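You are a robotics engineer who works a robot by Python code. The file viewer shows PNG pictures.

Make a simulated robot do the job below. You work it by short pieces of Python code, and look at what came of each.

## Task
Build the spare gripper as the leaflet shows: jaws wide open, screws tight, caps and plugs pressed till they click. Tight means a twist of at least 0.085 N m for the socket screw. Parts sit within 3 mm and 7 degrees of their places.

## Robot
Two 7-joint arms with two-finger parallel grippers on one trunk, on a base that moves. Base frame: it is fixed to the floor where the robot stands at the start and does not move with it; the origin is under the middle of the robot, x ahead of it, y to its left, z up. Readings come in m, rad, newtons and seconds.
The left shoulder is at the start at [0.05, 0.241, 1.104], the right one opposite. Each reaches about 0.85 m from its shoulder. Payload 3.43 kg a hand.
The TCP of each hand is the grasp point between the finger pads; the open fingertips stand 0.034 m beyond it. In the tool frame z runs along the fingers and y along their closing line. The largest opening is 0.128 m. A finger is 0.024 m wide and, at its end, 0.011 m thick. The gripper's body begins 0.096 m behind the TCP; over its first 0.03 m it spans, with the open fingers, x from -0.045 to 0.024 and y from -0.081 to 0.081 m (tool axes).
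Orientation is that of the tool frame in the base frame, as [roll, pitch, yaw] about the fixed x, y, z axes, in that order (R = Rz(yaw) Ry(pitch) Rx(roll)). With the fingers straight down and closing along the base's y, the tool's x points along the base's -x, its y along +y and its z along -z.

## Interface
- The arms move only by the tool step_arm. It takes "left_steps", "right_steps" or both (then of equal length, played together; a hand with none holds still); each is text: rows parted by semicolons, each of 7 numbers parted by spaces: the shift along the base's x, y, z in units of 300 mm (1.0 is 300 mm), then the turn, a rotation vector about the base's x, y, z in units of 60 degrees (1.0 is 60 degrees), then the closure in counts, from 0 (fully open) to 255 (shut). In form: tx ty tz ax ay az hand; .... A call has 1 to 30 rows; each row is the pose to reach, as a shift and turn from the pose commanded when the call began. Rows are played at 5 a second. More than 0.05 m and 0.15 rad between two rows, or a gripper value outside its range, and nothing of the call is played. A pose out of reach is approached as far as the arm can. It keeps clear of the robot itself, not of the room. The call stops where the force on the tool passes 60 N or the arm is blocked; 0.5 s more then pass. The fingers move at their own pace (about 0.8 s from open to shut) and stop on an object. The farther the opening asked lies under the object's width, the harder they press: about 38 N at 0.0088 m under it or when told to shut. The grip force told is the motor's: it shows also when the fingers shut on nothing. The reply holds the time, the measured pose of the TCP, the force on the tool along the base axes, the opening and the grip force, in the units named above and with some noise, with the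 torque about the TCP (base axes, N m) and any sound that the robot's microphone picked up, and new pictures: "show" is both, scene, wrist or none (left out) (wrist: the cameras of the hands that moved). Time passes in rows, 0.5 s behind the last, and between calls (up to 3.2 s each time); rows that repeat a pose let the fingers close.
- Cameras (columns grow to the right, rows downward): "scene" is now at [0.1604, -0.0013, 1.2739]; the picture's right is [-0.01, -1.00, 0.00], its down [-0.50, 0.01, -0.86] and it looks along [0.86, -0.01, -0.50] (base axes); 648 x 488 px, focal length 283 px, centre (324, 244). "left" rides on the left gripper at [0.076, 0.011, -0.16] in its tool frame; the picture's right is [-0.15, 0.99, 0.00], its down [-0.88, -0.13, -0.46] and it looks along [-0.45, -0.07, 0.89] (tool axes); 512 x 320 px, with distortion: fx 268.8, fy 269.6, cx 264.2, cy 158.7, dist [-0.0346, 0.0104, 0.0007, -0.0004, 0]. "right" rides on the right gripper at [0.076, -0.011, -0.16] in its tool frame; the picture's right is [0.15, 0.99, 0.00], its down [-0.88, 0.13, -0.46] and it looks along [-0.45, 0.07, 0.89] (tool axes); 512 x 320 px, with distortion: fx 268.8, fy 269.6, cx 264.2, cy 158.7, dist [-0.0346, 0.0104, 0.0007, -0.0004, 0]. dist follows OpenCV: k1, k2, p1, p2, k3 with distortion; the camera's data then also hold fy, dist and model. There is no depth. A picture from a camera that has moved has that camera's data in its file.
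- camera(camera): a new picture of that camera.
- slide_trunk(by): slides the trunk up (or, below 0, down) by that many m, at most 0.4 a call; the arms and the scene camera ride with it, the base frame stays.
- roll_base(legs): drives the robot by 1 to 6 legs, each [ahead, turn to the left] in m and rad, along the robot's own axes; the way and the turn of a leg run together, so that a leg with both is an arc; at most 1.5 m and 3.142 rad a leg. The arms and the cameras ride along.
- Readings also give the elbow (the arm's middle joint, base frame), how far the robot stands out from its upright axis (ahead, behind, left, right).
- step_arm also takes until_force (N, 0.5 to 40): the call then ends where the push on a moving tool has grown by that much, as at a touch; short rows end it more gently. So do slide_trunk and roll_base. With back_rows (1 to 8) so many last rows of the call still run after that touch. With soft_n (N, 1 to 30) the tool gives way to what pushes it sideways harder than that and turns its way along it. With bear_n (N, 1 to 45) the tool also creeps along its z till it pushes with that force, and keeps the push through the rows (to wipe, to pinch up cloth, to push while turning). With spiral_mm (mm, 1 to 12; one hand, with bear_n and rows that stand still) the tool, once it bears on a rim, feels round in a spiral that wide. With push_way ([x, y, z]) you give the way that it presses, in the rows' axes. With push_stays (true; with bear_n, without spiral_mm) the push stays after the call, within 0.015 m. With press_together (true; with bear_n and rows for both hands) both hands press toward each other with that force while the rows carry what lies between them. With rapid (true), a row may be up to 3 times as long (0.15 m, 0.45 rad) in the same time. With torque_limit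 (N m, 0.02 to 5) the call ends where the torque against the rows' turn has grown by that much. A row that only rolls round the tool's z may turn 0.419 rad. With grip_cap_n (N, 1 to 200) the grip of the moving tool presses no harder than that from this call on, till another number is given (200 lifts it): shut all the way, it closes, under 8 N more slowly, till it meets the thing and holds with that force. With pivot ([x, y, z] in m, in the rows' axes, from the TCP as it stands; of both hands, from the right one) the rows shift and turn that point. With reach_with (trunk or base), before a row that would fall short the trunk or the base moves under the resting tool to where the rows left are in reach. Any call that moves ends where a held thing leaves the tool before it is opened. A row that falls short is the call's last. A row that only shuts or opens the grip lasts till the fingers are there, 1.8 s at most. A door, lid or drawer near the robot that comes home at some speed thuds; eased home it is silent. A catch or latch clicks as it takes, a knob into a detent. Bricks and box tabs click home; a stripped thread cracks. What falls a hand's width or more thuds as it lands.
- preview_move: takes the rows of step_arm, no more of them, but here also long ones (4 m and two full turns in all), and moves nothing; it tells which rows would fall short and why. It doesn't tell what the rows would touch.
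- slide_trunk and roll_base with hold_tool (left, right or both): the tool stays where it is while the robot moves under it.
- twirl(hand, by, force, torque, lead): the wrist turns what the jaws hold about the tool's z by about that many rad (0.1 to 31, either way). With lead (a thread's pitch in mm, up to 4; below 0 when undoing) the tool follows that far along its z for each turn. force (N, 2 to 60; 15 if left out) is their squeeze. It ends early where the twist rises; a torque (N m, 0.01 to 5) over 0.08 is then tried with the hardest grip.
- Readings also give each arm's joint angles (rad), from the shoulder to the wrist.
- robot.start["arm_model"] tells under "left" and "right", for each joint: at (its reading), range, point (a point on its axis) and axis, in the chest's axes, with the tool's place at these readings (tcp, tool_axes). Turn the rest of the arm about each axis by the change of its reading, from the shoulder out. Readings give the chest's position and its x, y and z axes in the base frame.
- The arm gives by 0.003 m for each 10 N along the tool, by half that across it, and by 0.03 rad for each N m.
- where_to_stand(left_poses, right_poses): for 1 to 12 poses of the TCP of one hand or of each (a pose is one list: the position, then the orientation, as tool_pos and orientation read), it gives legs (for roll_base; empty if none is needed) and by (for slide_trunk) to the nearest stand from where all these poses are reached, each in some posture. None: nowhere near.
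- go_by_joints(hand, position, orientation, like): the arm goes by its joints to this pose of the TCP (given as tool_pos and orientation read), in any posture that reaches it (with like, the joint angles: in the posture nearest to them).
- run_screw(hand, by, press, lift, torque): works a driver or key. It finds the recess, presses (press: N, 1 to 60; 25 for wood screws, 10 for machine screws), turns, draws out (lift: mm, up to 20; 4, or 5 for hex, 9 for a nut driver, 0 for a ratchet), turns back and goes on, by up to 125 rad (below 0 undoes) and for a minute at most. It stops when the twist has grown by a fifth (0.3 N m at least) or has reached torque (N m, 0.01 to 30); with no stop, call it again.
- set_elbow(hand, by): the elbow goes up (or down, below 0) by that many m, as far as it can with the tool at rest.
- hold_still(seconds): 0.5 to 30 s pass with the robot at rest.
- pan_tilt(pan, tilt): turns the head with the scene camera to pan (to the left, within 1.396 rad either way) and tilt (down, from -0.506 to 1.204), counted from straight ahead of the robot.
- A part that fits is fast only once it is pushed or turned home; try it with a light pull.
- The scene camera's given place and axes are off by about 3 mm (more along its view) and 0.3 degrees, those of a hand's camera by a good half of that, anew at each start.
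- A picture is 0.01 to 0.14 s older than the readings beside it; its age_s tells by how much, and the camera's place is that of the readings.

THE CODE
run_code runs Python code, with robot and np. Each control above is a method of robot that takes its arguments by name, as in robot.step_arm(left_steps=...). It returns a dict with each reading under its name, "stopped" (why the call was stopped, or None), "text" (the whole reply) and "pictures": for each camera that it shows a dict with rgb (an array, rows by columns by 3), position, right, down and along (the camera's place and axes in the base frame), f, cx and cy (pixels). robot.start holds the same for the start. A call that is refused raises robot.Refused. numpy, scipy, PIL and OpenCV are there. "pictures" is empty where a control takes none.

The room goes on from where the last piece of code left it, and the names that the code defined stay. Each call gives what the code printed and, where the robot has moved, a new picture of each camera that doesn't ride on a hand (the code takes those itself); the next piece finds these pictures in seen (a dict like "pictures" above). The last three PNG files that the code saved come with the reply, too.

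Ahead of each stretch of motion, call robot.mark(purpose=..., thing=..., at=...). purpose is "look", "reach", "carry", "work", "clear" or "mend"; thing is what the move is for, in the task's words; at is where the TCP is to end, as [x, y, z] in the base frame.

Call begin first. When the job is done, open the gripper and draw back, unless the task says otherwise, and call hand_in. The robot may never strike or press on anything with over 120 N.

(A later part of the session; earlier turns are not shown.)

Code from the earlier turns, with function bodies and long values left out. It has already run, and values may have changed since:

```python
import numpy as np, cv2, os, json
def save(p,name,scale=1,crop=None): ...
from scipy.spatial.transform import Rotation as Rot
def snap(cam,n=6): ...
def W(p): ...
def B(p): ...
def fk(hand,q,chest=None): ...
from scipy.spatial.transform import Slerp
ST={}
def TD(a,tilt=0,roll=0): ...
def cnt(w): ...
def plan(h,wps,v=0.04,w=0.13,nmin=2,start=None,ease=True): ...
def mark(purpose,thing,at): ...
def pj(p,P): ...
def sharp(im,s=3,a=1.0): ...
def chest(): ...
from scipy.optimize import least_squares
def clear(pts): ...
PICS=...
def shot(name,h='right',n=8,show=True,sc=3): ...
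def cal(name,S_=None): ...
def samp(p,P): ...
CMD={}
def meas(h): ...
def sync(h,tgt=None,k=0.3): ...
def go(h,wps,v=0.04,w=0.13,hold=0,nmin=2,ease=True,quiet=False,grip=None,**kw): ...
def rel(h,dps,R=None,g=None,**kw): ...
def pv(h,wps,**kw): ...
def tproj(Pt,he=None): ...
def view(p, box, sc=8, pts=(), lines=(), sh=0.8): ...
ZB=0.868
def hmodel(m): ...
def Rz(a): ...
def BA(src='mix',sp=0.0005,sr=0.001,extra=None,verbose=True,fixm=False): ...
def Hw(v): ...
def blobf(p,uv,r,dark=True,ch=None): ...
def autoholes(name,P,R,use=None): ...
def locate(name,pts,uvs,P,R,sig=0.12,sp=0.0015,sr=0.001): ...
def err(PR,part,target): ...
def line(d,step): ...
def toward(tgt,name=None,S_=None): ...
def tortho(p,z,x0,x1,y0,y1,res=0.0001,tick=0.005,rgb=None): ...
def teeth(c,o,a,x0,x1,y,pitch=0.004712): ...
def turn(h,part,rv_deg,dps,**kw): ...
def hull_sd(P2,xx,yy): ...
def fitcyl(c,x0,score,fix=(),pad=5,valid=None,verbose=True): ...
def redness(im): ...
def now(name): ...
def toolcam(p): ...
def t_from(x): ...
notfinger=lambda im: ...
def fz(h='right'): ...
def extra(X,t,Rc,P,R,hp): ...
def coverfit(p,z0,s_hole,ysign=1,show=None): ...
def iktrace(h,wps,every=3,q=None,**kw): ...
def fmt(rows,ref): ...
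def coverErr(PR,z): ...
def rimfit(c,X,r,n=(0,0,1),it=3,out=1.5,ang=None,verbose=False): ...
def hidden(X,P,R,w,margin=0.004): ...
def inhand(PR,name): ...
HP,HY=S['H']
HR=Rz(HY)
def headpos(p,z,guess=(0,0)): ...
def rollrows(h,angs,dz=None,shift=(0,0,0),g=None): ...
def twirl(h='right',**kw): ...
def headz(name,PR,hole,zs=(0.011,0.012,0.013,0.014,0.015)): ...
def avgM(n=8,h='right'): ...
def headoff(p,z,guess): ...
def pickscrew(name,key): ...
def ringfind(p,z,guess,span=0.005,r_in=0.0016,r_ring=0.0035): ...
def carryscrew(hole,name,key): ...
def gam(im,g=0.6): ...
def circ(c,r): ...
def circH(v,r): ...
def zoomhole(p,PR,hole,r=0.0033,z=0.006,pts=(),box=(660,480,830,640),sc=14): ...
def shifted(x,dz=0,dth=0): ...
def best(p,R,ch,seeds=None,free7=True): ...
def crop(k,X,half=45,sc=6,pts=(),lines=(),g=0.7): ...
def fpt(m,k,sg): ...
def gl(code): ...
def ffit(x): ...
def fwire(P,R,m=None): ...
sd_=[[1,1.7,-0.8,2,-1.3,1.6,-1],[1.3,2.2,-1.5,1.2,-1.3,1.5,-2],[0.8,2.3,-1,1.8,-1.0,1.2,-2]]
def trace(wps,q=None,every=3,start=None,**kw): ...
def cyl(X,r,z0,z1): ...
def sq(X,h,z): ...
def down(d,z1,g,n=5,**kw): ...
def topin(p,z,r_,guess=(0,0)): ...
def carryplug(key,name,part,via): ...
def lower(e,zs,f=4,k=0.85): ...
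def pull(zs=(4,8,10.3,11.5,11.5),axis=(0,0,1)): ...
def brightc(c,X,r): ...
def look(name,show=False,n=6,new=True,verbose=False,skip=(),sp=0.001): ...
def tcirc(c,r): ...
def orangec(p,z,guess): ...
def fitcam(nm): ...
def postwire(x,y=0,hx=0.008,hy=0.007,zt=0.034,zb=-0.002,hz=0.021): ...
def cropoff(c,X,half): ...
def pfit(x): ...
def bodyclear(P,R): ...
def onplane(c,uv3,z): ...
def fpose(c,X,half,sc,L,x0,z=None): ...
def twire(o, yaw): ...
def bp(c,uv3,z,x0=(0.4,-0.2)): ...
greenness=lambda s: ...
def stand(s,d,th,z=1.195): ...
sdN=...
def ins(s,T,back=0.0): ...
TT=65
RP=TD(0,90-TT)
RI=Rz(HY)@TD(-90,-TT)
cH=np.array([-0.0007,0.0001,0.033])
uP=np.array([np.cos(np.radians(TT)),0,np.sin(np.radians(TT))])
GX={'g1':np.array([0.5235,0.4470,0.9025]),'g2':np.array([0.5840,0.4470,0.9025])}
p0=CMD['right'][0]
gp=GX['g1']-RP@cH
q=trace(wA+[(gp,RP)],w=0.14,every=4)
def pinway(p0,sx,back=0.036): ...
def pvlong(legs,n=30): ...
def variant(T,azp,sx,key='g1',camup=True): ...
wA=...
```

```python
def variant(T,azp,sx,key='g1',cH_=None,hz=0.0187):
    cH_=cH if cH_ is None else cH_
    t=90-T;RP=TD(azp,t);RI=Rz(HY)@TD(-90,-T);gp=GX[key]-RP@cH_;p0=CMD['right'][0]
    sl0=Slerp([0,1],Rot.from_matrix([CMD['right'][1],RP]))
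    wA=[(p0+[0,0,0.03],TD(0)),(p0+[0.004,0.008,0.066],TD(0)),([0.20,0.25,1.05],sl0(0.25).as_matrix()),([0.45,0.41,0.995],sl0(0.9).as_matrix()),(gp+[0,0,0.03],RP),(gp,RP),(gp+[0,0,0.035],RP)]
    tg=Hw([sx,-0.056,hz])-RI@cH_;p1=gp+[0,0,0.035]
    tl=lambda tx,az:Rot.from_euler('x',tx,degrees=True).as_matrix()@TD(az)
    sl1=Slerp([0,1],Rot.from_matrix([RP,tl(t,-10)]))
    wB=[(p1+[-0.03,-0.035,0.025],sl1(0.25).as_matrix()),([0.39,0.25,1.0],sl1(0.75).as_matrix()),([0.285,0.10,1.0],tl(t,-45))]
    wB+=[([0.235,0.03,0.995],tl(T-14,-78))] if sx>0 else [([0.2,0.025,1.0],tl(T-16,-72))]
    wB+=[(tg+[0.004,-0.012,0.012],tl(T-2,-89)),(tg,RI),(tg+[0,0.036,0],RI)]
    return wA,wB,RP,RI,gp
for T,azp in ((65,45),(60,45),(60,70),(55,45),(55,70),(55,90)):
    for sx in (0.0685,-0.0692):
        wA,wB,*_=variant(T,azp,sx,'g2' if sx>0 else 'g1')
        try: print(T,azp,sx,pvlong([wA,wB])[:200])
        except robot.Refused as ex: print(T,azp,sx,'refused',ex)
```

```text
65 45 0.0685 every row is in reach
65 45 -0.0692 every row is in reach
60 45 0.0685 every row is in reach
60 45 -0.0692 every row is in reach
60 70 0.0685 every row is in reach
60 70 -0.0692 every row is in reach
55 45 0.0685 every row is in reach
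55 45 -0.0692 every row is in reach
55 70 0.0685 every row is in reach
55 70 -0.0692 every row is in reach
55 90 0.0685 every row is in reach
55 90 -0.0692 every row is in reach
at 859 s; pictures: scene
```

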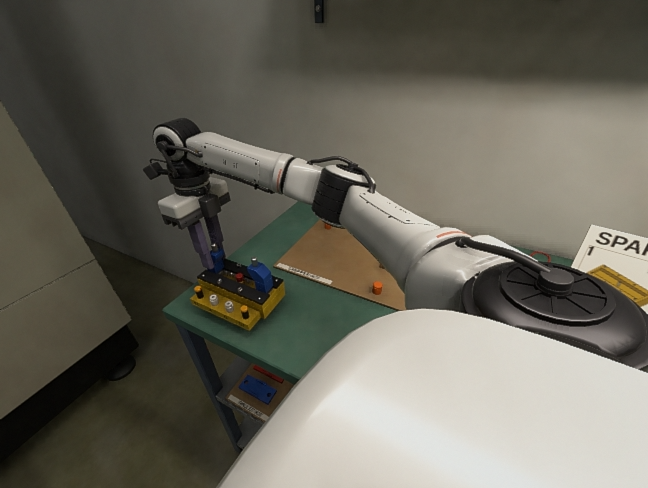

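```python
TT=60;cH=np.array([0.0005,0.0001,0.0331]);uP=np.array([0.5,0,np.sqrt(.75)])
BOX=[([-0.09,-0.04,-0.063],[0.09,0.04,0.007]),([-0.08,-0.085,-0.04],[0.08,-0.04,-0.024]),([-0.07,-0.07,-0.024],[0.07,-0.056,0.003]),([0.042,-0.013,0.006],[0.082,0.013,0.083]),([-0.083,-0.013,0.006],[-0.042,0.013,0.083])]
def toolpts(w,pin=True):
    g=[[x,s*(w/2+y),z] for x in(-.012,0,.012) for s in(-1,1) for z in np.linspace(-0.096,0.034,14) for y in (0,0.011 if z>0.009 else 0.024)]
    g+=[[x,y,z] for x in(-.05,-0.01,.03) for y in np.linspace(-.085,.085,7) for z in(-0.096,-0.13,-0.17)]+[[0.076+a,-0.011+b,-0.16+c_] for a in(-.025,.025) for b in(-.025,.025) for c_ in(-.03,.02)]
    if pin: g+=[cH+uP*t for t in(0.007,0.02,0.035)]
    return np.array(g)
def room(P,R,pts,boxes=None):
    X=(P+pts@R.T-HP)@HR;return min(np.linalg.norm(np.maximum(0,np.maximum(np.array(a)-X,X-np.array(b))),axis=1).min() for a,b in (boxes or BOX))
def sweep(wps,start,w,pin=True,boxes=None):
    rows,_=plan('right',wps,start=start,w=0.14);pts=toolpts(w,pin);return [int(round(room(p,R,pts,boxes)*1e3)) for p,R,g in rows]
for sx,key in ((0.0685,'g2'),(-0.0692,'g1')):
    wA,wB,RP,RI,gp=variant(60,45,sx,key);print(sweep(wB[:-1],(gp+[0,0,0.035],RP),0.016))
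wA,wB,RP,RI,gp=variant(60,45,-0.0692,'g1');wA=wA[:4]+[(gp+[-0.003,-0.003,0.042],RP,cnt(0.028)),(gp+[0,0,0.028],RP)]
print(sweep(wA,CMD['right'],0.039,False,BOX[:4]))
p0=CMD['right'][0];mark('clear','left blue finger',p0+[0.004,0.008,0.066])
r=rel('right',[[0,0,0]],g=cnt(0.039));sync('right')
mark('reach','green pin for the left finger',gp)
r=go('right',wA,w=0.14,hold=1);print('elbow',B(ST['right_elbow']),clear(fk('right',ST['right_joint angles'],chest())[2]))
p=shot('y1');c,P,R=now('y1');X=GX['g1']
x,L=fitcyl(c,(X[0],X[1],0.8955,0.0078,0.0138),greenness,fix=(2,4),valid=notfinger)
```

```text
[290, 284, 270, 251, 225, 194, 163, 137, 117, 107, 102, 82, 71, 67, 52, 37, 26, 22, 15, 17, 10, 9, 14, 20, 13, 4]
[247, 239, 227, 209, 182, 154, 130, 114, 106, 101, 84, 74, 71, 54, 37, 23, 13, 6, 8, 16, 30, 29, 21, 13, 4]
[33, 61, 87, 77, 55, 52, 71, 90, 109, 132, 148, 163, 171, 174, 184, 200, 217, 239, 249, 249]
right t 859.8 p [0.0795 0.1094 0.9862] az 0.09 z [ 0.001  0.001 -1.   ] F [ 0.8 -0.4  1. ] M [-0.02 -0.01  0.02] w 0.039 g 0.0 q [ 1.4   0.74 -1.12  1.06 -1.85  1.79  0.19]
   >> left_mean force: [-0.16, 0.14, 0.3]
   >> right_mean force: [-0.02, 0.15, 0.07]
right t 864.2 p [0.5127 0.4351 0.958 ] az 45.16 z [ 0.357  0.352 -0.865] F [0.8 0.4 0.2] M [ 0.01 -0.   -0.01] w 0.0284 g 0.0 q [ 1.34  1.91 -1.53  1.62 -1.97  1.62 -1.12]
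elbow [0.6989 0.2306 1.2159] [0.121 0.12 ]
y1 cam-derived [0.5126 0.4349 0.9587] az 45.08 [ 0.357   0.3508 -0.8657]
cyl [0.5256 0.4487 0.8955 0.0074 0.0138] rms 0.111
at 864 s; pictures: scene, y1.png
```

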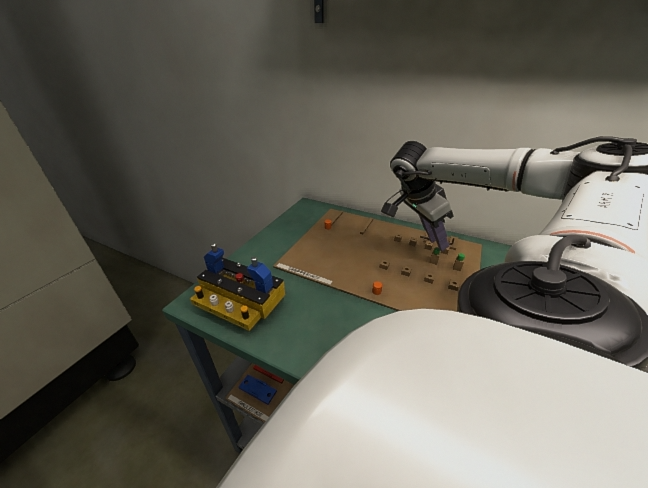

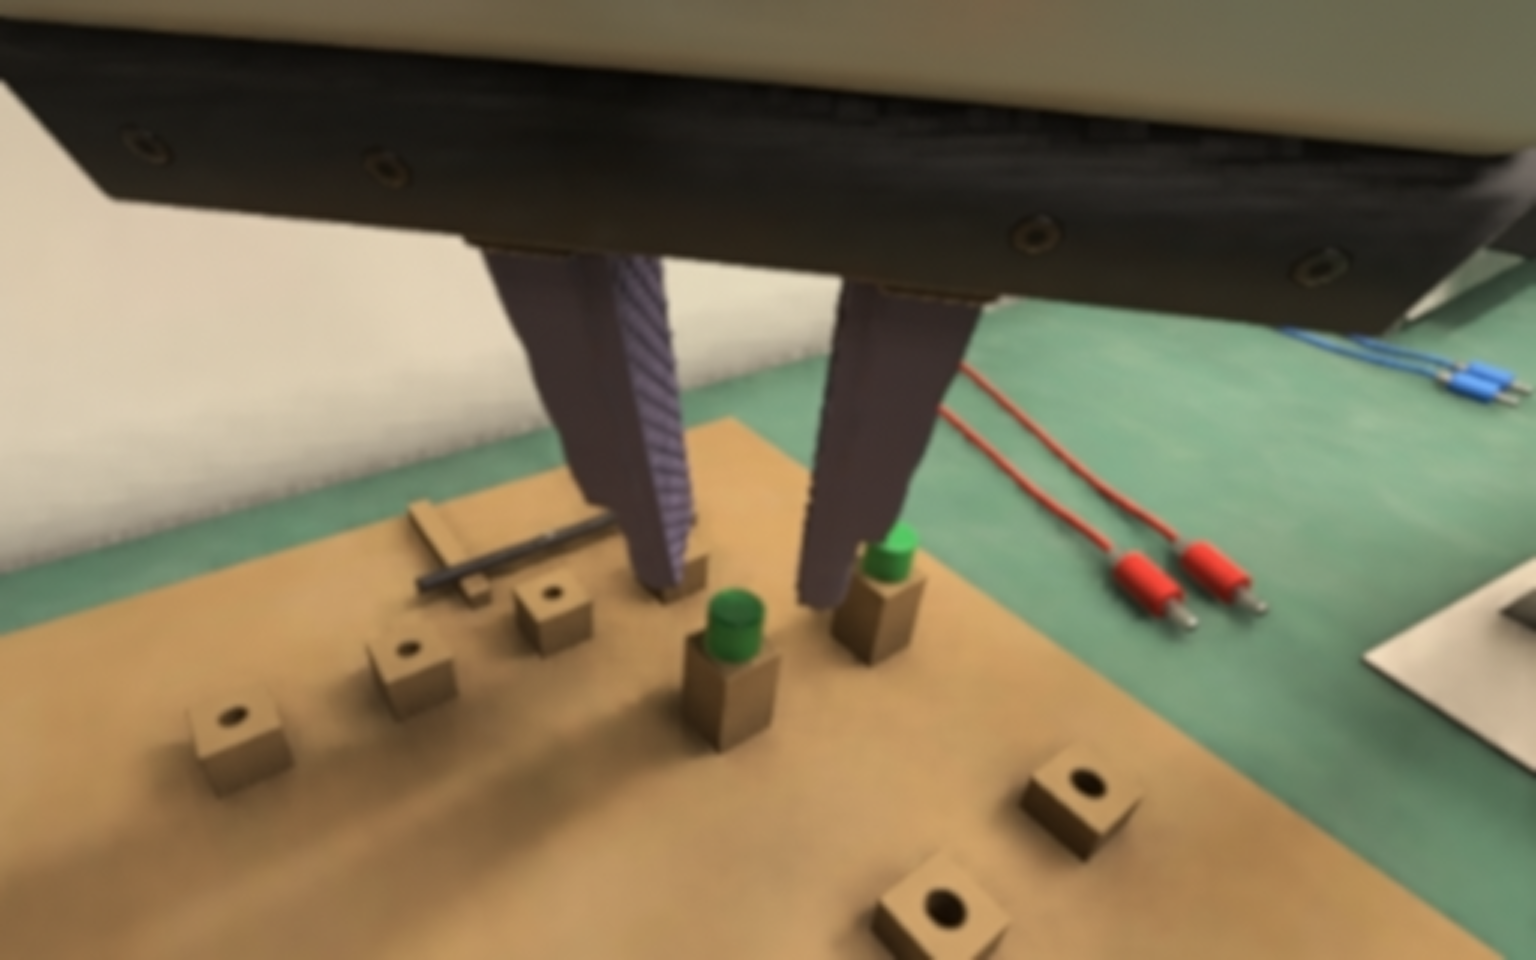

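```python
def multicyl(names,x0,score,sig=0.0005):
    D=[]
    for nm in names:
        c=cal(nm);P2=pj(c,W(np.vstack([circ([x0[0],x0[1],x0[2]],x0[3]),circ([x0[0],x0[1],x0[2]+x0[4]],x0[3])])))
        a=np.maximum(np.floor(P2.min(0)).astype(int)-6,0);b=np.ceil(P2.max(0)).astype(int)+6;sub=c['rgb'][a[1]:b[1],a[0]:b[0]].astype(float)
        yy,xx=np.mgrid[a[1]:a[1]+sub.shape[0],a[0]:a[0]+sub.shape[1]];D.append((c,score(sub),xx,yy))
    def f(x):
        o=[]
        for i,(c,m,xx,yy) in enumerate(D):
            dp=x[5+3*i:8+3*i];P2=pj(c,W(np.vstack([circ([x[0],x[1],x[2]],x[3]),circ([x[0],x[1],x[2]+x[4]],x[3])])+dp))
            o+=[(1/(1+np.exp(np.clip(hull_sd(P2,xx,yy)/0.6,-30,30)))-m).ravel()/0.4,dp/sig]
        return np.concatenate(o)
    s=least_squares(f,np.r_[x0,np.zeros(3*len(D))]+1e-4,x_scale=1e-3,diff_step=None,jac='3-point');print(np.round(s.x[:5],4),np.round(s.x[5:].reshape(-1,3)*1e3,1).tolist());return s.x
def greenness(s):
    v=(s[...,1]-s[...,0])/(s.sum(-1)+30);hi=np.percentile(v[v>0.03],50);lo=np.median(v[v<0]);return np.clip((v-(hi+lo)/2)/(hi-lo)*2.5+0.5,0,1)
x1=multicyl(['y1','u7','s11','s1','t2','t16'],np.array([0.524,0.447,0.897,0.0075,0.014]),greenness)
x2=multicyl(['u7','s11','s1','t10','t23','t16'],np.array([0.584,0.447,0.897,0.0075,0.014]),greenness)
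x=x1;save(np.hstack([crop(nm,[x[0],x[1],0.9],half=20,sc=10,lines=cyl(x[:2],x[3],x[2],x[2]+x[4])) for nm in ('y1','u7','s11','t16')]),'z.png')
```

```text
[0.523  0.4465 0.9017 0.0075 0.0119] [[0.0, -0.7, -1.3], [0.2, 0.1, 0.4], [-0.2, -0.1, 0.5], [0.6, 0.0, 0.5], [-0.6, 0.8, 0.2], [0.0, -0.2, -0.4]]
[0.583  0.4466 0.9014 0.0074 0.0125] [[-0.0, 0.2, 0.6], [-0.3, -0.0, 0.1], [0.5, 0.1, 0.9], [-0.3, 0.1, -0.3], [0.0, -0.3, -0.7], [-0.0, -0.1, -0.6]]
at 864 s; pictures: z.png
```

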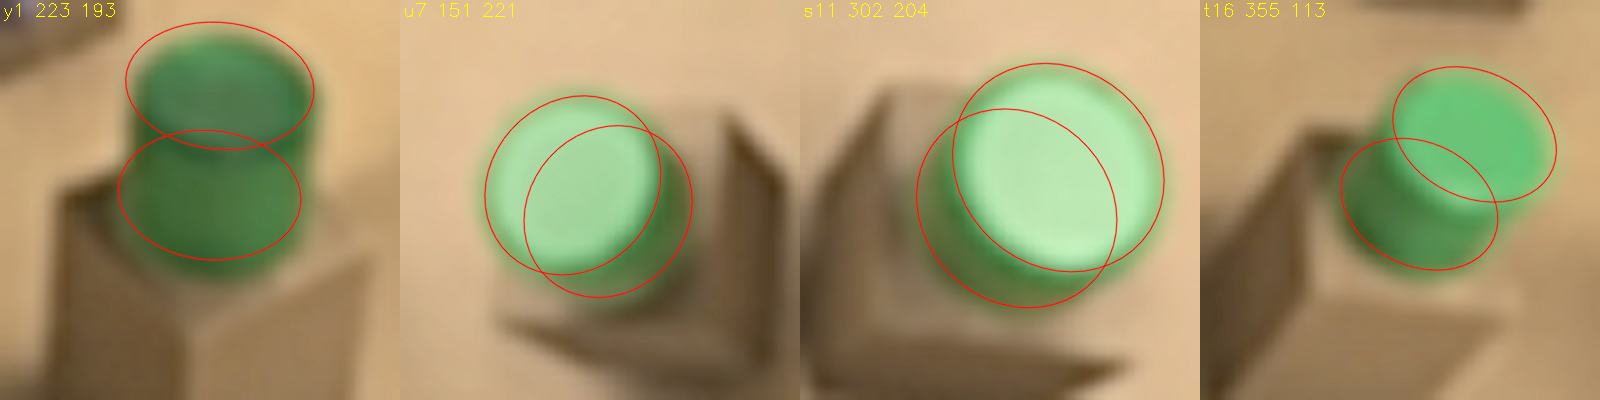

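```python
c,P,R=now('y1');xy=bp(c,(722,748),ZB,(0.51,0.44));print(xy)
for z in (0.896,0.898,0.900,0.902): print(z,(np.array([511,319])-pj(c,W(np.r_[xy,z]))[0])*3+1)
X=np.array([0.5232,0.4466,0.9]);L=sq(X,0.0095,ZB)+sq(X,0.0095,0.900)+cyl(X,0.0077,0.900,0.9135)
save(np.hstack([crop(c,[X[0],X[1],0.892],half=32,sc=12,lines=l) for l in ((),L)]),'z.png')
```

```text
[0.516 0.439]
0.896 [726.1258 678.5733]
0.898 [726.6126 673.2591]
0.9 [727.1046 667.8886]
0.902 [727.6019 662.4607]
at 864 s; pictures: z.png
```

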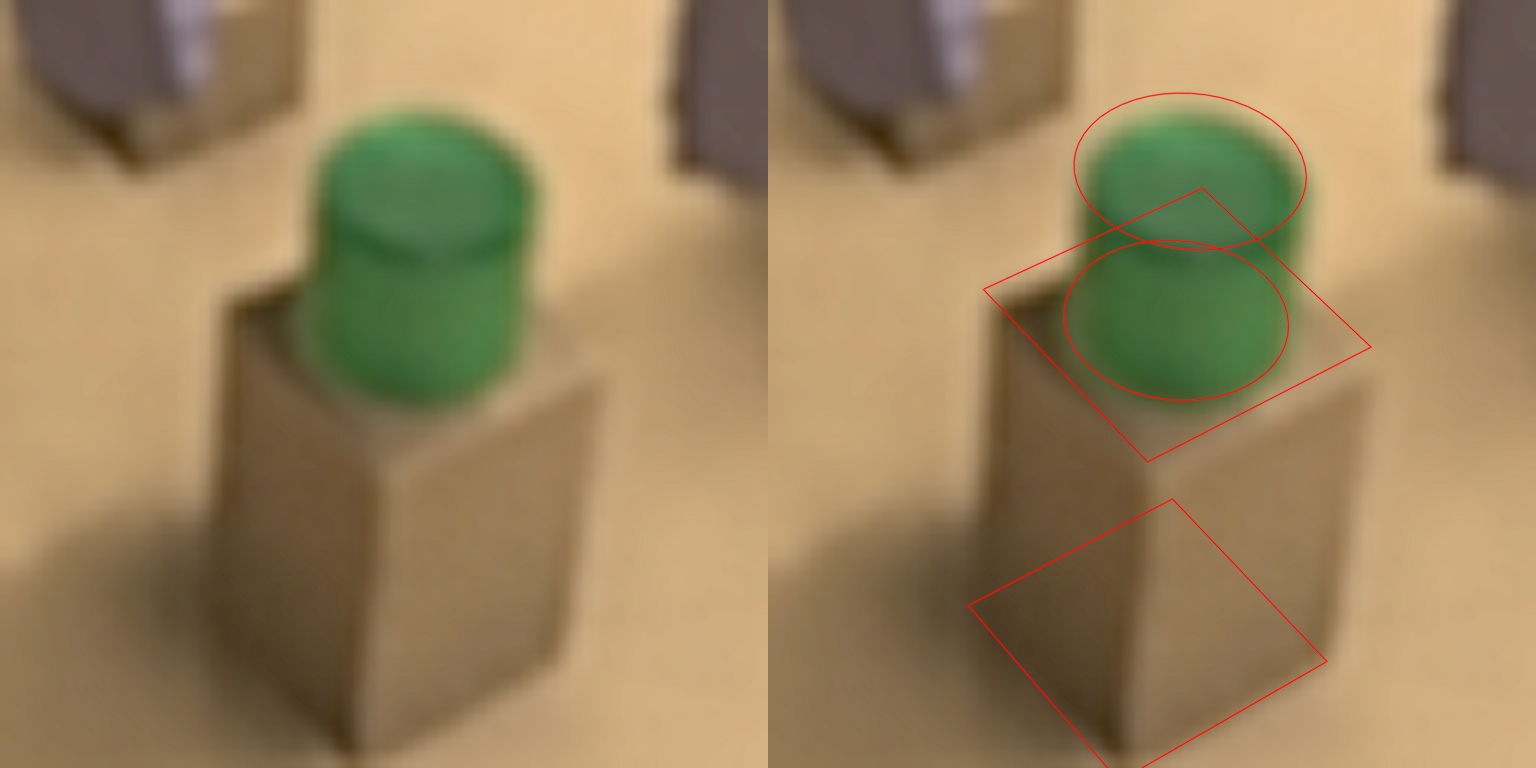

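```python
GX['g1']=np.array([0.5235,0.4463,0.9058]);GX['g2']=np.array([0.5835,0.4463,0.9058])
gp=GX['g1']-RP@cH;d=gp-CMD['right'][0];print(d)
r=rel('right',[np.r_[d[:2]*min(1,2.2*t),d[2]*t] for t in (0.2,0.5,0.8,0.95,1)],R=RP,g=cnt(0.025))
p=shot('y2',show=False);P,R=meas('right');print('head in tool by position',R.T@(GX['g1']-P))
def pinwire(c0,u,Ls=0.028,r=0.0075,hh=0.00675,rs=0.0025):
    e1=np.array([0,1.,0]);e2=np.cross(u,e1);t=np.linspace(0,2*np.pi,33)[:,None];ring=lambda a,r:tproj(c0+u*a+r*(np.cos(t)*e1+np.sin(t)*e2))
    return [ring(-hh,r),ring(hh,r),ring(hh+Ls,rs)]
save(np.hstack([gam(view(p,(620,440,880,740),sc=9,lines=l),0.7) for l in ((),pinwire(cH,uP))]),'z.png')
```

```text
[-0.0002 -0.0006 -0.0243]
right t 865.5 p [0.5116 0.4349 0.9337] az 45.13 z [ 0.355  0.359 -0.863] F [ 1.3 -0.6 -0.3] M [0.02 0.01 0.03] w 0.0253 g 0.0 q [ 1.32  1.9  -1.59  1.62 -1.97  1.55 -1.07]
y2 cam-derived [0.5108 0.4349 0.9336] az 45.06 [ 0.3553  0.3583 -0.8633]
head in tool by position [-0.0002 -0.0004  0.0324]
at 866 s; pictures: scene, z.png
```

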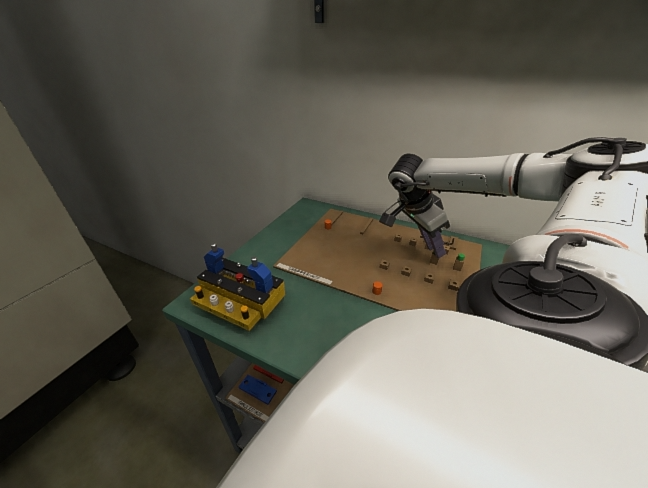

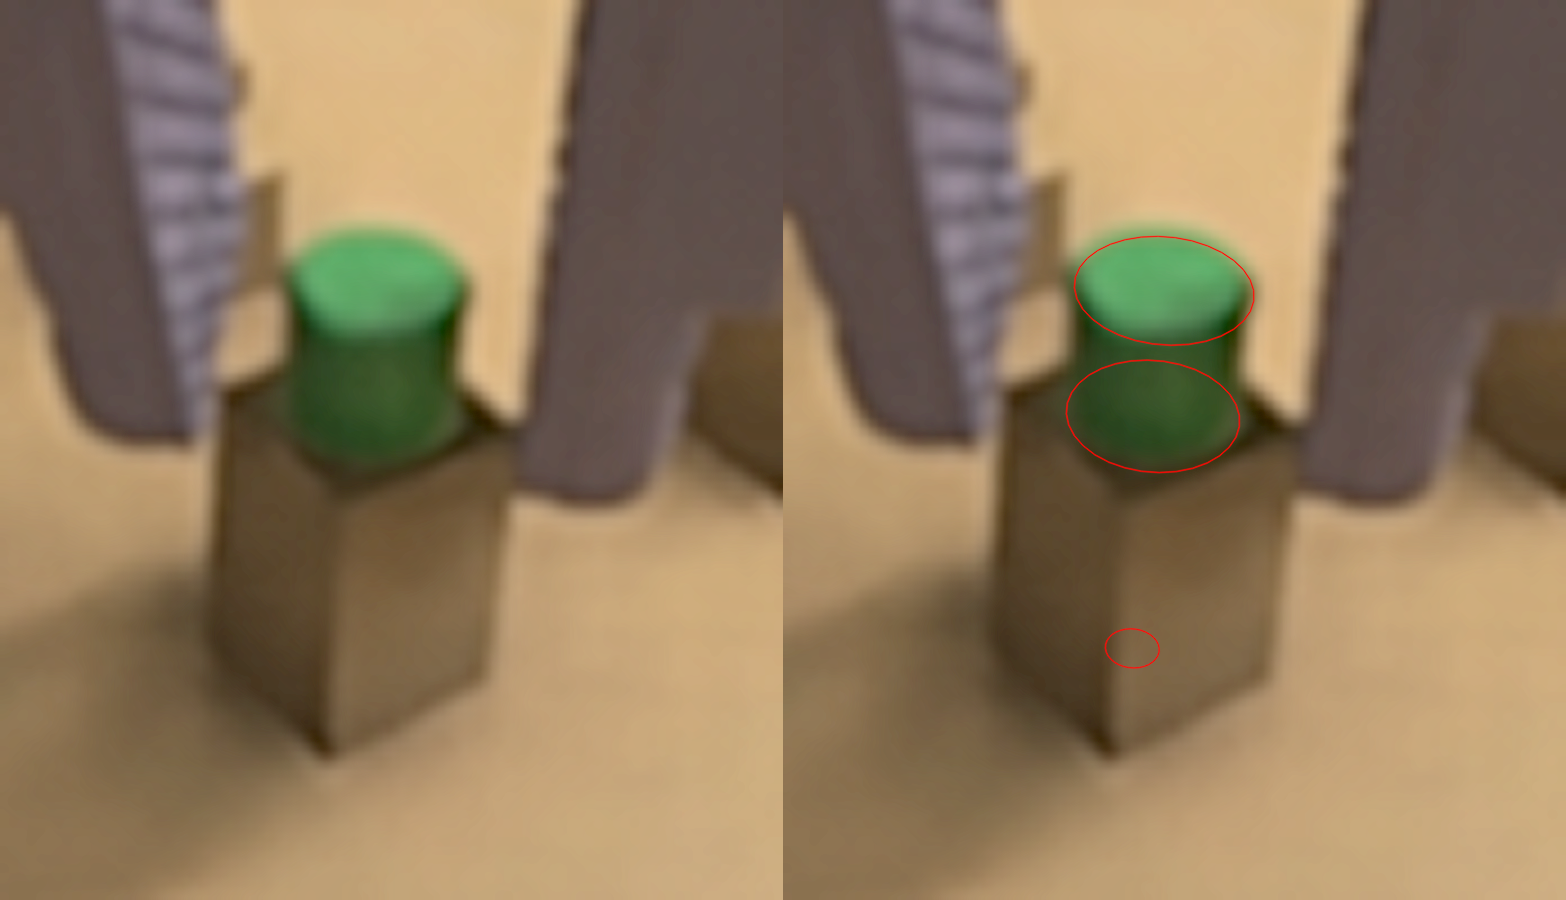

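```python
r=rel('right',[[0,0,0]],g=255);PG=meas('right');a=shot('y3',show=False)
mark('carry','green pin into the left finger and post',Hw([-0.0692,-0.0198,0.0187])-RI@cH)
r=rel('right',[[0,0,z] for z in (0.002,0.007,0.015,0.024,0.033,0.040,0.044)])
p=shot('y4',show=False);cH1=np.array([0.0,0.0003,0.0325]);uP1=PG[1].T@[0,0,-1];uP1[1]=0;print(uP1)
save(np.hstack([gam(view(q,(650,470,850,740),sc=8,lines=l),0.7) for q,l in ((a,pinwire(cH1,uP1)),(p,()),(p,pinwire(cH1,uP1)))]),'z.png')
sc_=snap('scene',8);uv=pj(sc_,W(meas('right')[0]+[0.012,0.012,-0.04]))[0].astype(int);save(gam(sharp(cv2.resize(sc_['rgb'][uv[1]-30:uv[1]+30,uv[0]-40:uv[0]+40],None,fx=12,fy=12,interpolation=cv2.INTER_CUBIC),14,0.8)),'z1.png')
```

```text
right t 866.3 p [0.5117 0.4348 0.9336] az 45.10 z [ 0.354  0.358 -0.864] F [0.3 0.7 0. ] M [-0.01  0.02  0.02] w 0.0142 g 38.0 q [ 1.32  1.9  -1.59  1.62 -1.97  1.55 -1.07]
   >> left_mean force: [0.15, 0.02, 0.39]
   >> right_mean force: [0.09, -0.29, -0.34]
y3 cam-derived [0.511  0.4349 0.9336] az 45.06 [ 0.3553  0.3581 -0.8634]
right t 868.2 p [0.5116 0.4351 0.9772] az 45.09 z [ 0.354  0.357 -0.864] F [-0.3  0.4 -0.3] M [ 0.    0.01 -0.01] w 0.0142 g 38.2 q [ 1.34  1.92 -1.46  1.63 -1.97  1.68 -1.13]
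y4 cam-derived [0.5119 0.4345 0.9779] az 45.04 [ 0.3554  0.3557 -0.8644]
[0.5037 0.     0.8639]
at 868 s; pictures: scene, z.png, z1.png
```

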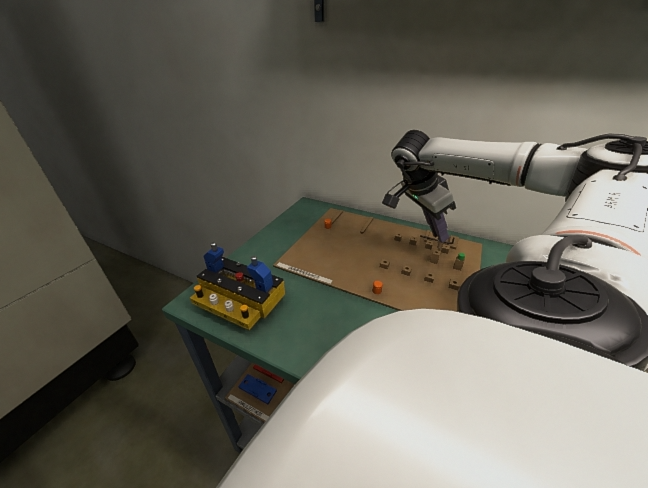

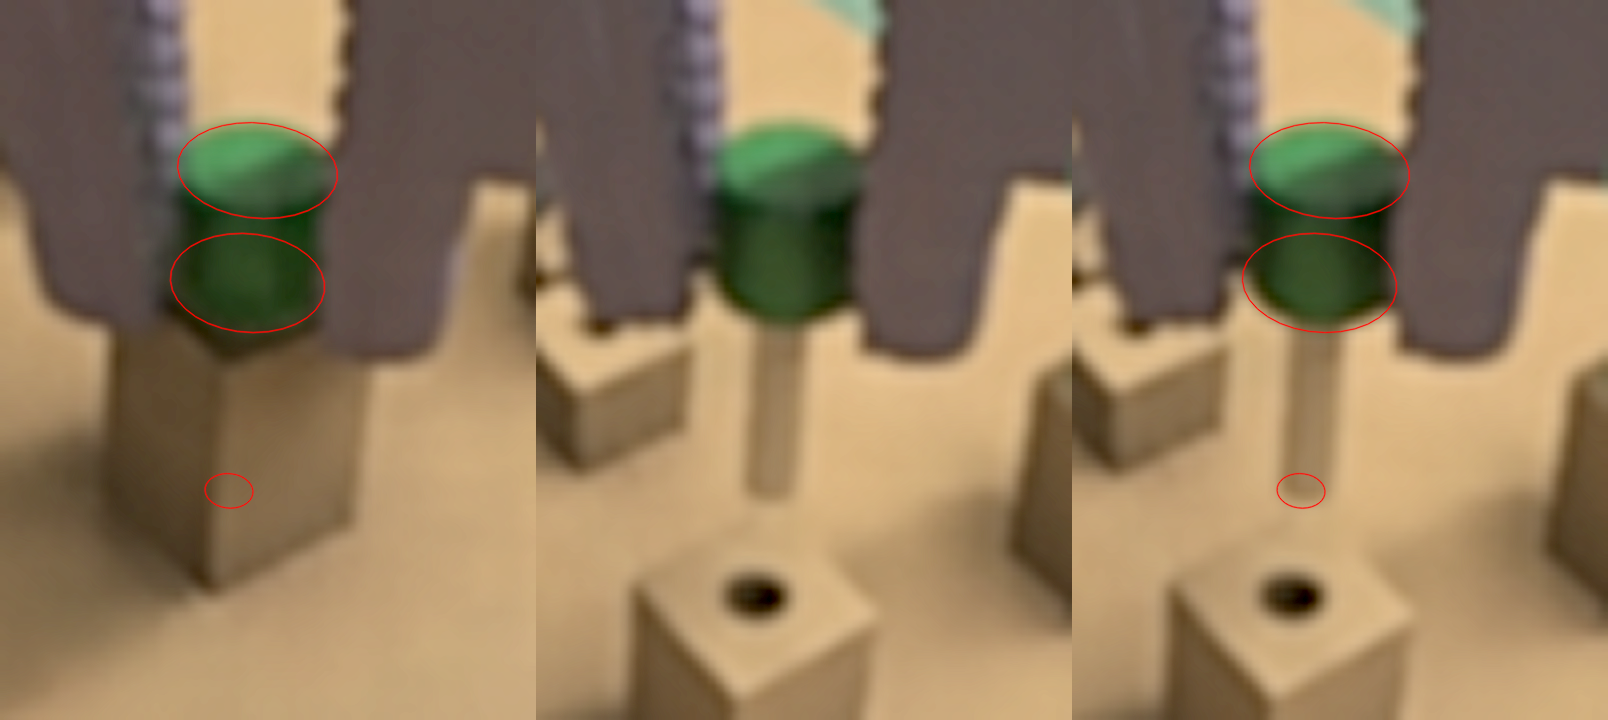

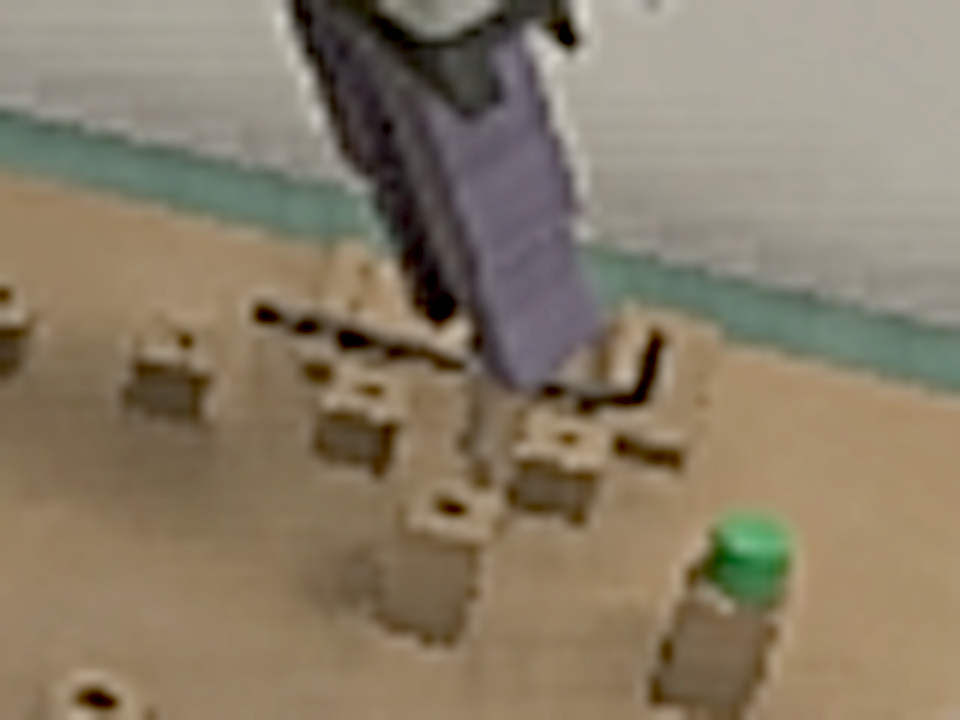

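```python
cP=np.array([0.0,0.0003,0.0325]);uP=uP1/np.linalg.norm(uP1);tipP=cP+uP*0.0347+[0,-0.0004,0];cH=cP
TT=90-np.degrees(np.arcsin(uP[0]));RI=Rz(HY)@TD(-90,-TT);print(TT,RI@uP)
HL=np.array([-0.0692,-0.0135,0.0187]);HRt=np.array([0.0685,-0.0135,0.0187])
tl=lambda tx,az:Rot.from_euler('x',tx,degrees=True).as_matrix()@TD(az)
def pinway(hole):
    tg=Hw(hole+[0,-0.02,0.005])-RI@tipP;p1=CMD['right'][0];sl1=Slerp([0,1],Rot.from_matrix([CMD['right'][1],tl(30,-10)]))
    w=[(p1+[-0.03,-0.04,0.016],sl1(0.25).as_matrix()),([0.395,0.24,1.0],sl1(0.78).as_matrix()),([0.305,0.075,1.0],tl(30,-45))]
    w+=[([0.25,0.008,0.995],tl(TT-14,-78))] if hole[0]>0 else [([0.205,0.003,1.0],tl(TT-16,-73))]
    return w+[(tg+[0.006,-0.004,0.011],tl(TT-2,-89)),(tg,RI)],tg
wB,tg=pinway(HL);print(tg,sweep(wB,CMD['right'],0.015));fin=[(Hw(HL+[0,-0.005,0])-RI@tipP,RI),(Hw(HL+[0,0.029,0])-RI@tipP,RI)]
pv('right',wB+fin,w=0.14);q=trace(wB+fin,w=0.14)
```

```text
59.754286003580106 [-0.0036  1.     -0.    ]
[0.0774 0.0134 0.9644] [250, 240, 226, 206, 180, 154, 132, 116, 109, 109, 97, 92, 86, 72, 60, 50, 39, 29, 32, 37, 38, 36, 28, 21, 10]
27 rows: every row is in reach
0 [0.5082 0.4302 0.9817] [ 1.35  1.94 -1.45  1.66 -1.97  1.69 -1.09] 0.0 elbow [0.703 0.229 1.214] [0.12  0.119]
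3 [0.4713 0.3779 0.996 ] [ 1.42  1.96 -1.42  1.86 -1.93  1.74 -0.66] 0.0 elbow [0.711 0.227 1.209] [0.116 0.116]
6 [0.4203 0.2868 0.9995] [ 1.48  1.88 -1.42  2.15 -1.91  1.81 -0.03] 0.0 elbow [0.689 0.235 1.201] [0.112 0.112]
9 [0.3768 0.2046 1.    ] [ 1.5   1.67 -1.43  2.31 -1.9   1.91  0.63] 0.0 elbow [0.626 0.248 1.195] [0.138 0.138]
12 [0.343  0.1331 1.    ] [ 1.58  1.39 -1.51  2.35 -1.84  2.01  1.28] 0.0 elbow [0.541 0.244 1.193] [0.21 0.21]
15 [0.3026 0.0722 1.    ] [ 1.72  1.09 -1.69  2.27 -1.76  2.01  1.86] 0.0 elbow [0.454 0.213 1.213] [0.299 0.304]
18 [0.2424 0.0148 1.    ] [ 1.8   0.69 -1.86  2.02 -1.73  2.01  2.31] 0.0 elbow [0.363 0.136 1.242] [0.363 0.42 ]
21 [0.155  0.004  0.9959] [ 1.77  0.41 -1.98  1.59 -1.82  2.    2.4 ] 0.0 elbow [0.317 0.063 1.241] [0.371 0.489]
24 [0.0773 0.0246 0.9598] [ 1.62  0.18 -2.1   1.08 -1.99  1.9   2.36] 0.0 elbow [ 0.292 -0.004  1.197] [0.371 0.525]
26 [0.0772 0.0624 0.9594] [ 1.64  0.27 -2.13  1.12 -2.01  1.86  2.34] 0.0 elbow [0.298 0.022 1.202] [0.371 0.51 ]
least clearance 0.112
at 868 s; pictures: scene
```

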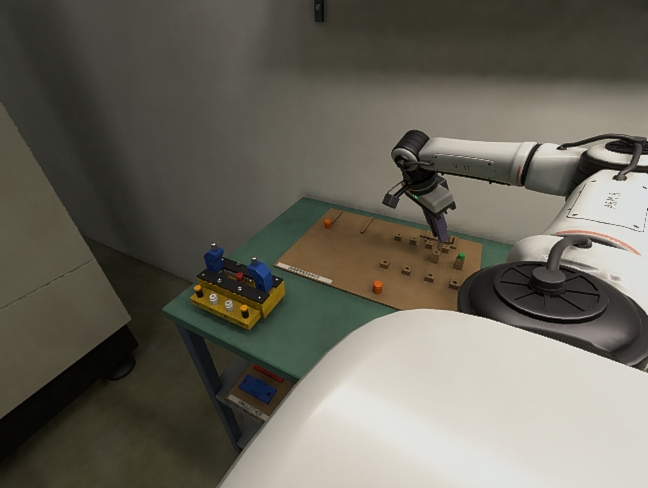

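```python
def pinway(hole):
    tg=Hw(hole+[0,-0.02,0.005])-RI@tipP;p1=CMD['right'][0];sl1=Slerp([0,1],Rot.from_matrix([CMD['right'][1],tl(20,-10)]))
    w=[(p1+[-0.03,-0.04,0.016],sl1(0.25).as_matrix()),([0.395,0.24,0.998],sl1(0.78).as_matrix()),([0.305,0.08,0.998],tl(19,-47))]
    w+=[([0.25,0.012,0.998],tl(TT-22,-78))] if hole[0]>0 else [([0.205,0.008,1.002],tl(TT-22,-74))]
    return w+[(tg+[0.006,-0.004,0.012],tl(TT-3,-89)),(tg,RI)],tg
wB,tg=pinway(HL);sw=sweep(wB,CMD['right'],0.015);print(sw);q=trace(wB+fin,w=0.14)
t_=robot.preview_move(right_steps=fmt(plan('right',wB,start=CMD['right'],w=0.13)[0][:30],CMD['right']))['text'];print(t_)
if 'every row' in t_ and min(sw[:-2])>=20:
    r=go('right',wB,w=0.13,hold=1)
    PR=look('y5',show=True);e=err(PR,tipP,HL)
```

```text
[250, 241, 229, 209, 185, 161, 141, 127, 119, 115, 101, 93, 90, 76, 63, 54, 44, 30, 24, 29, 33, 35, 34, 27, 20, 10]
0 [0.5079 0.4298 0.9819] [ 1.35  1.93 -1.45  1.65 -1.96  1.7  -1.1 ] 0.0 elbow [0.702 0.23  1.214] [0.12  0.119]
3 [0.469  0.374  0.9957] [ 1.43  1.93 -1.41  1.82 -1.88  1.77 -0.67] 0.0 elbow [0.704 0.23  1.208] [0.115 0.115]
6 [0.4168 0.28   0.9978] [ 1.48  1.86 -1.41  2.08 -1.81  1.81 -0.05] 0.0 elbow [0.684 0.236 1.201] [0.112 0.112]
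9 [0.3742 0.2001 0.998 ] [ 1.51  1.7  -1.4   2.23 -1.76  1.85  0.59] 0.0 elbow [0.634 0.247 1.196] [0.133 0.133]
12 [0.3408 0.1325 0.998 ] [ 1.51  1.48 -1.39  2.28 -1.72  1.9   1.21] 0.0 elbow [0.566 0.247 1.192] [0.186 0.186]
15 [0.3006 0.075  0.998 ] [ 1.51  1.21 -1.4   2.24 -1.73  1.96  1.76] 0.0 elbow [0.487 0.229 1.187] [0.261 0.262]
18 [0.2422 0.0195 1.001 ] [ 1.7   0.81 -1.69  2.04 -1.75  2.01  2.25] 0.0 elbow [0.384 0.162 1.219] [0.349 0.385]
21 [0.1546 0.0082 0.9976] [ 1.73  0.48 -1.88  1.61 -1.86  2.01  2.38] 0.0 elbow [0.324 0.081 1.231] [0.371 0.472]
24 [0.0773 0.0238 0.9599] [ 1.59  0.2  -2.04  1.08 -2.05  1.94  2.34] 0.0 elbow [ 0.293 -0.001  1.189] [0.371 0.52 ]
26 [0.0772 0.0624 0.9594] [ 1.61  0.29 -2.06  1.12 -2.07  1.89  2.32] 0.0 elbow [0.299 0.026 1.194] [0.371 0.504]
least clearance 0.112
every row is in reach
right t 874.9 p [0.0778 0.0153 0.9644] az -89.67 z [-0.006  0.865 -0.502] F [ 0.1 -0.1  0. ] M [0.   0.01 0.06] w 0.0142 g 38.2 q [ 1.68  0.12 -2.24  1.06 -1.85  1.84  2.39]
y5 ['dfr', 'sbl', 'sfl', 'sfr'] corr mm [-0.55 -0.35 -0.08 -0.21 -0.49  0.3 ] res [0.27 0.92 0.26 0.32] TCP in housing mm [-69.21 -94.7   40.03] z [-0.0056  0.8646 -0.5024]
   to go mm [ 0.21 18.4  -5.05]
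at 875 s; pictures: scene, y5.png
```

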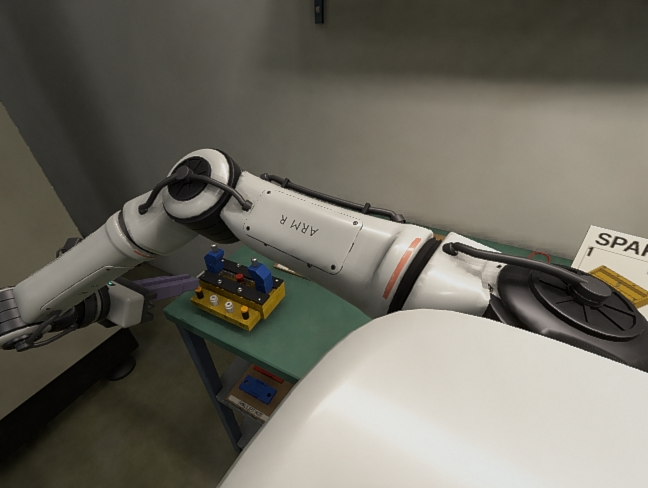

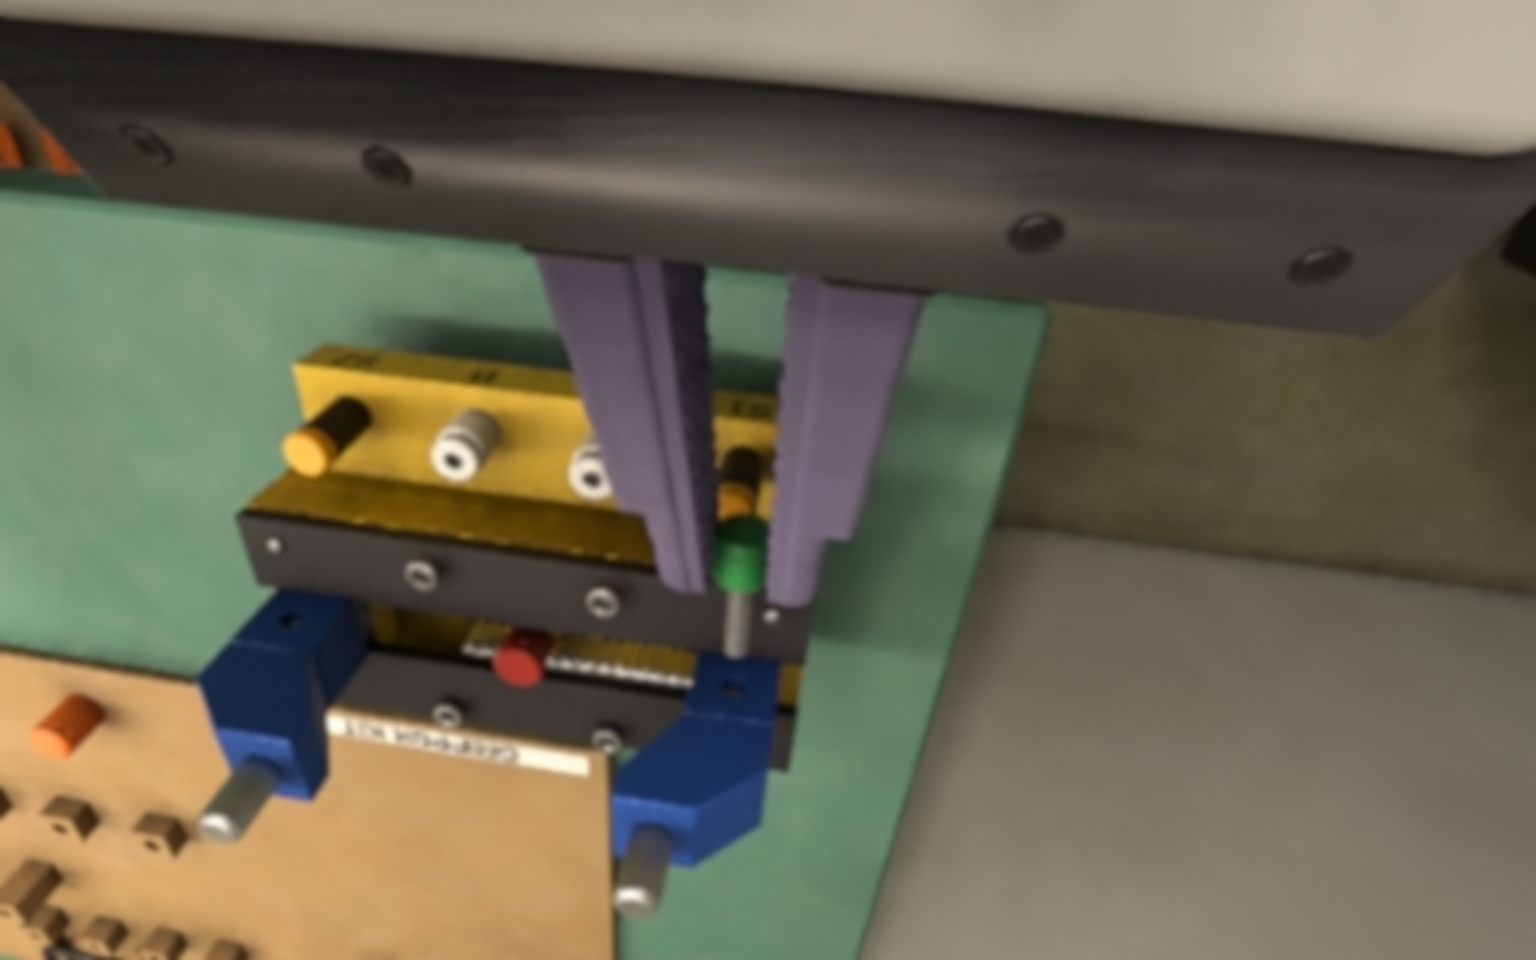

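```python
def holering(h,r=0.0033): return [Hw(h+[r*np.cos(t),0,r*np.sin(t)]) for t in np.linspace(0,6.29,24)]
def pinview(nm,hole,box=(640,490,830,740),sc=10):
    c=fitcam(nm);p=PICS[nm][0];L=[pj(c,W(np.array(holering(hole))))]+pinwire(cP,uP,Ls=0.028)
    return gam(np.hstack([view(p,box,sc=sc),view(p,box,sc=sc,lines=L,pts=[tproj(tipP)])]),0.6)[::-1,::-1].copy()
save(pinview('y5',HL),'z.png')
c=fitcam('y5')
for h in (HL,HRt):
    Y=rimfit(c,Hw(h),0.0033,n=HR@[0,-1,0],verbose=True)
    if Y is not None: print(np.round(HR.T@(Y-HP)*1e3,2))
L=fwire(Hw([-0.0692,0,0.0067]),HR)+fwire(Hw([0.0685,-0.0005,0.0067]),HR@Rz(np.pi))
save(gam(view(y5,(150,480,850,940),sc=6,lines=[pj(c,W(np.array(l))) for l in L]),0.7)[::-1,::-1].copy(),'z1.png')
```

```text
rim [0.0764 0.0962 0.9442] r 3.41 n 48 mad 0.05
[-69.79 -13.5   19.86]
rim [0.2151 0.0967 0.9437] r 3.06 n 48 mad 0.10
[ 68.96 -13.5   19.39]
at 875 s; pictures: z.png, z1.png
```

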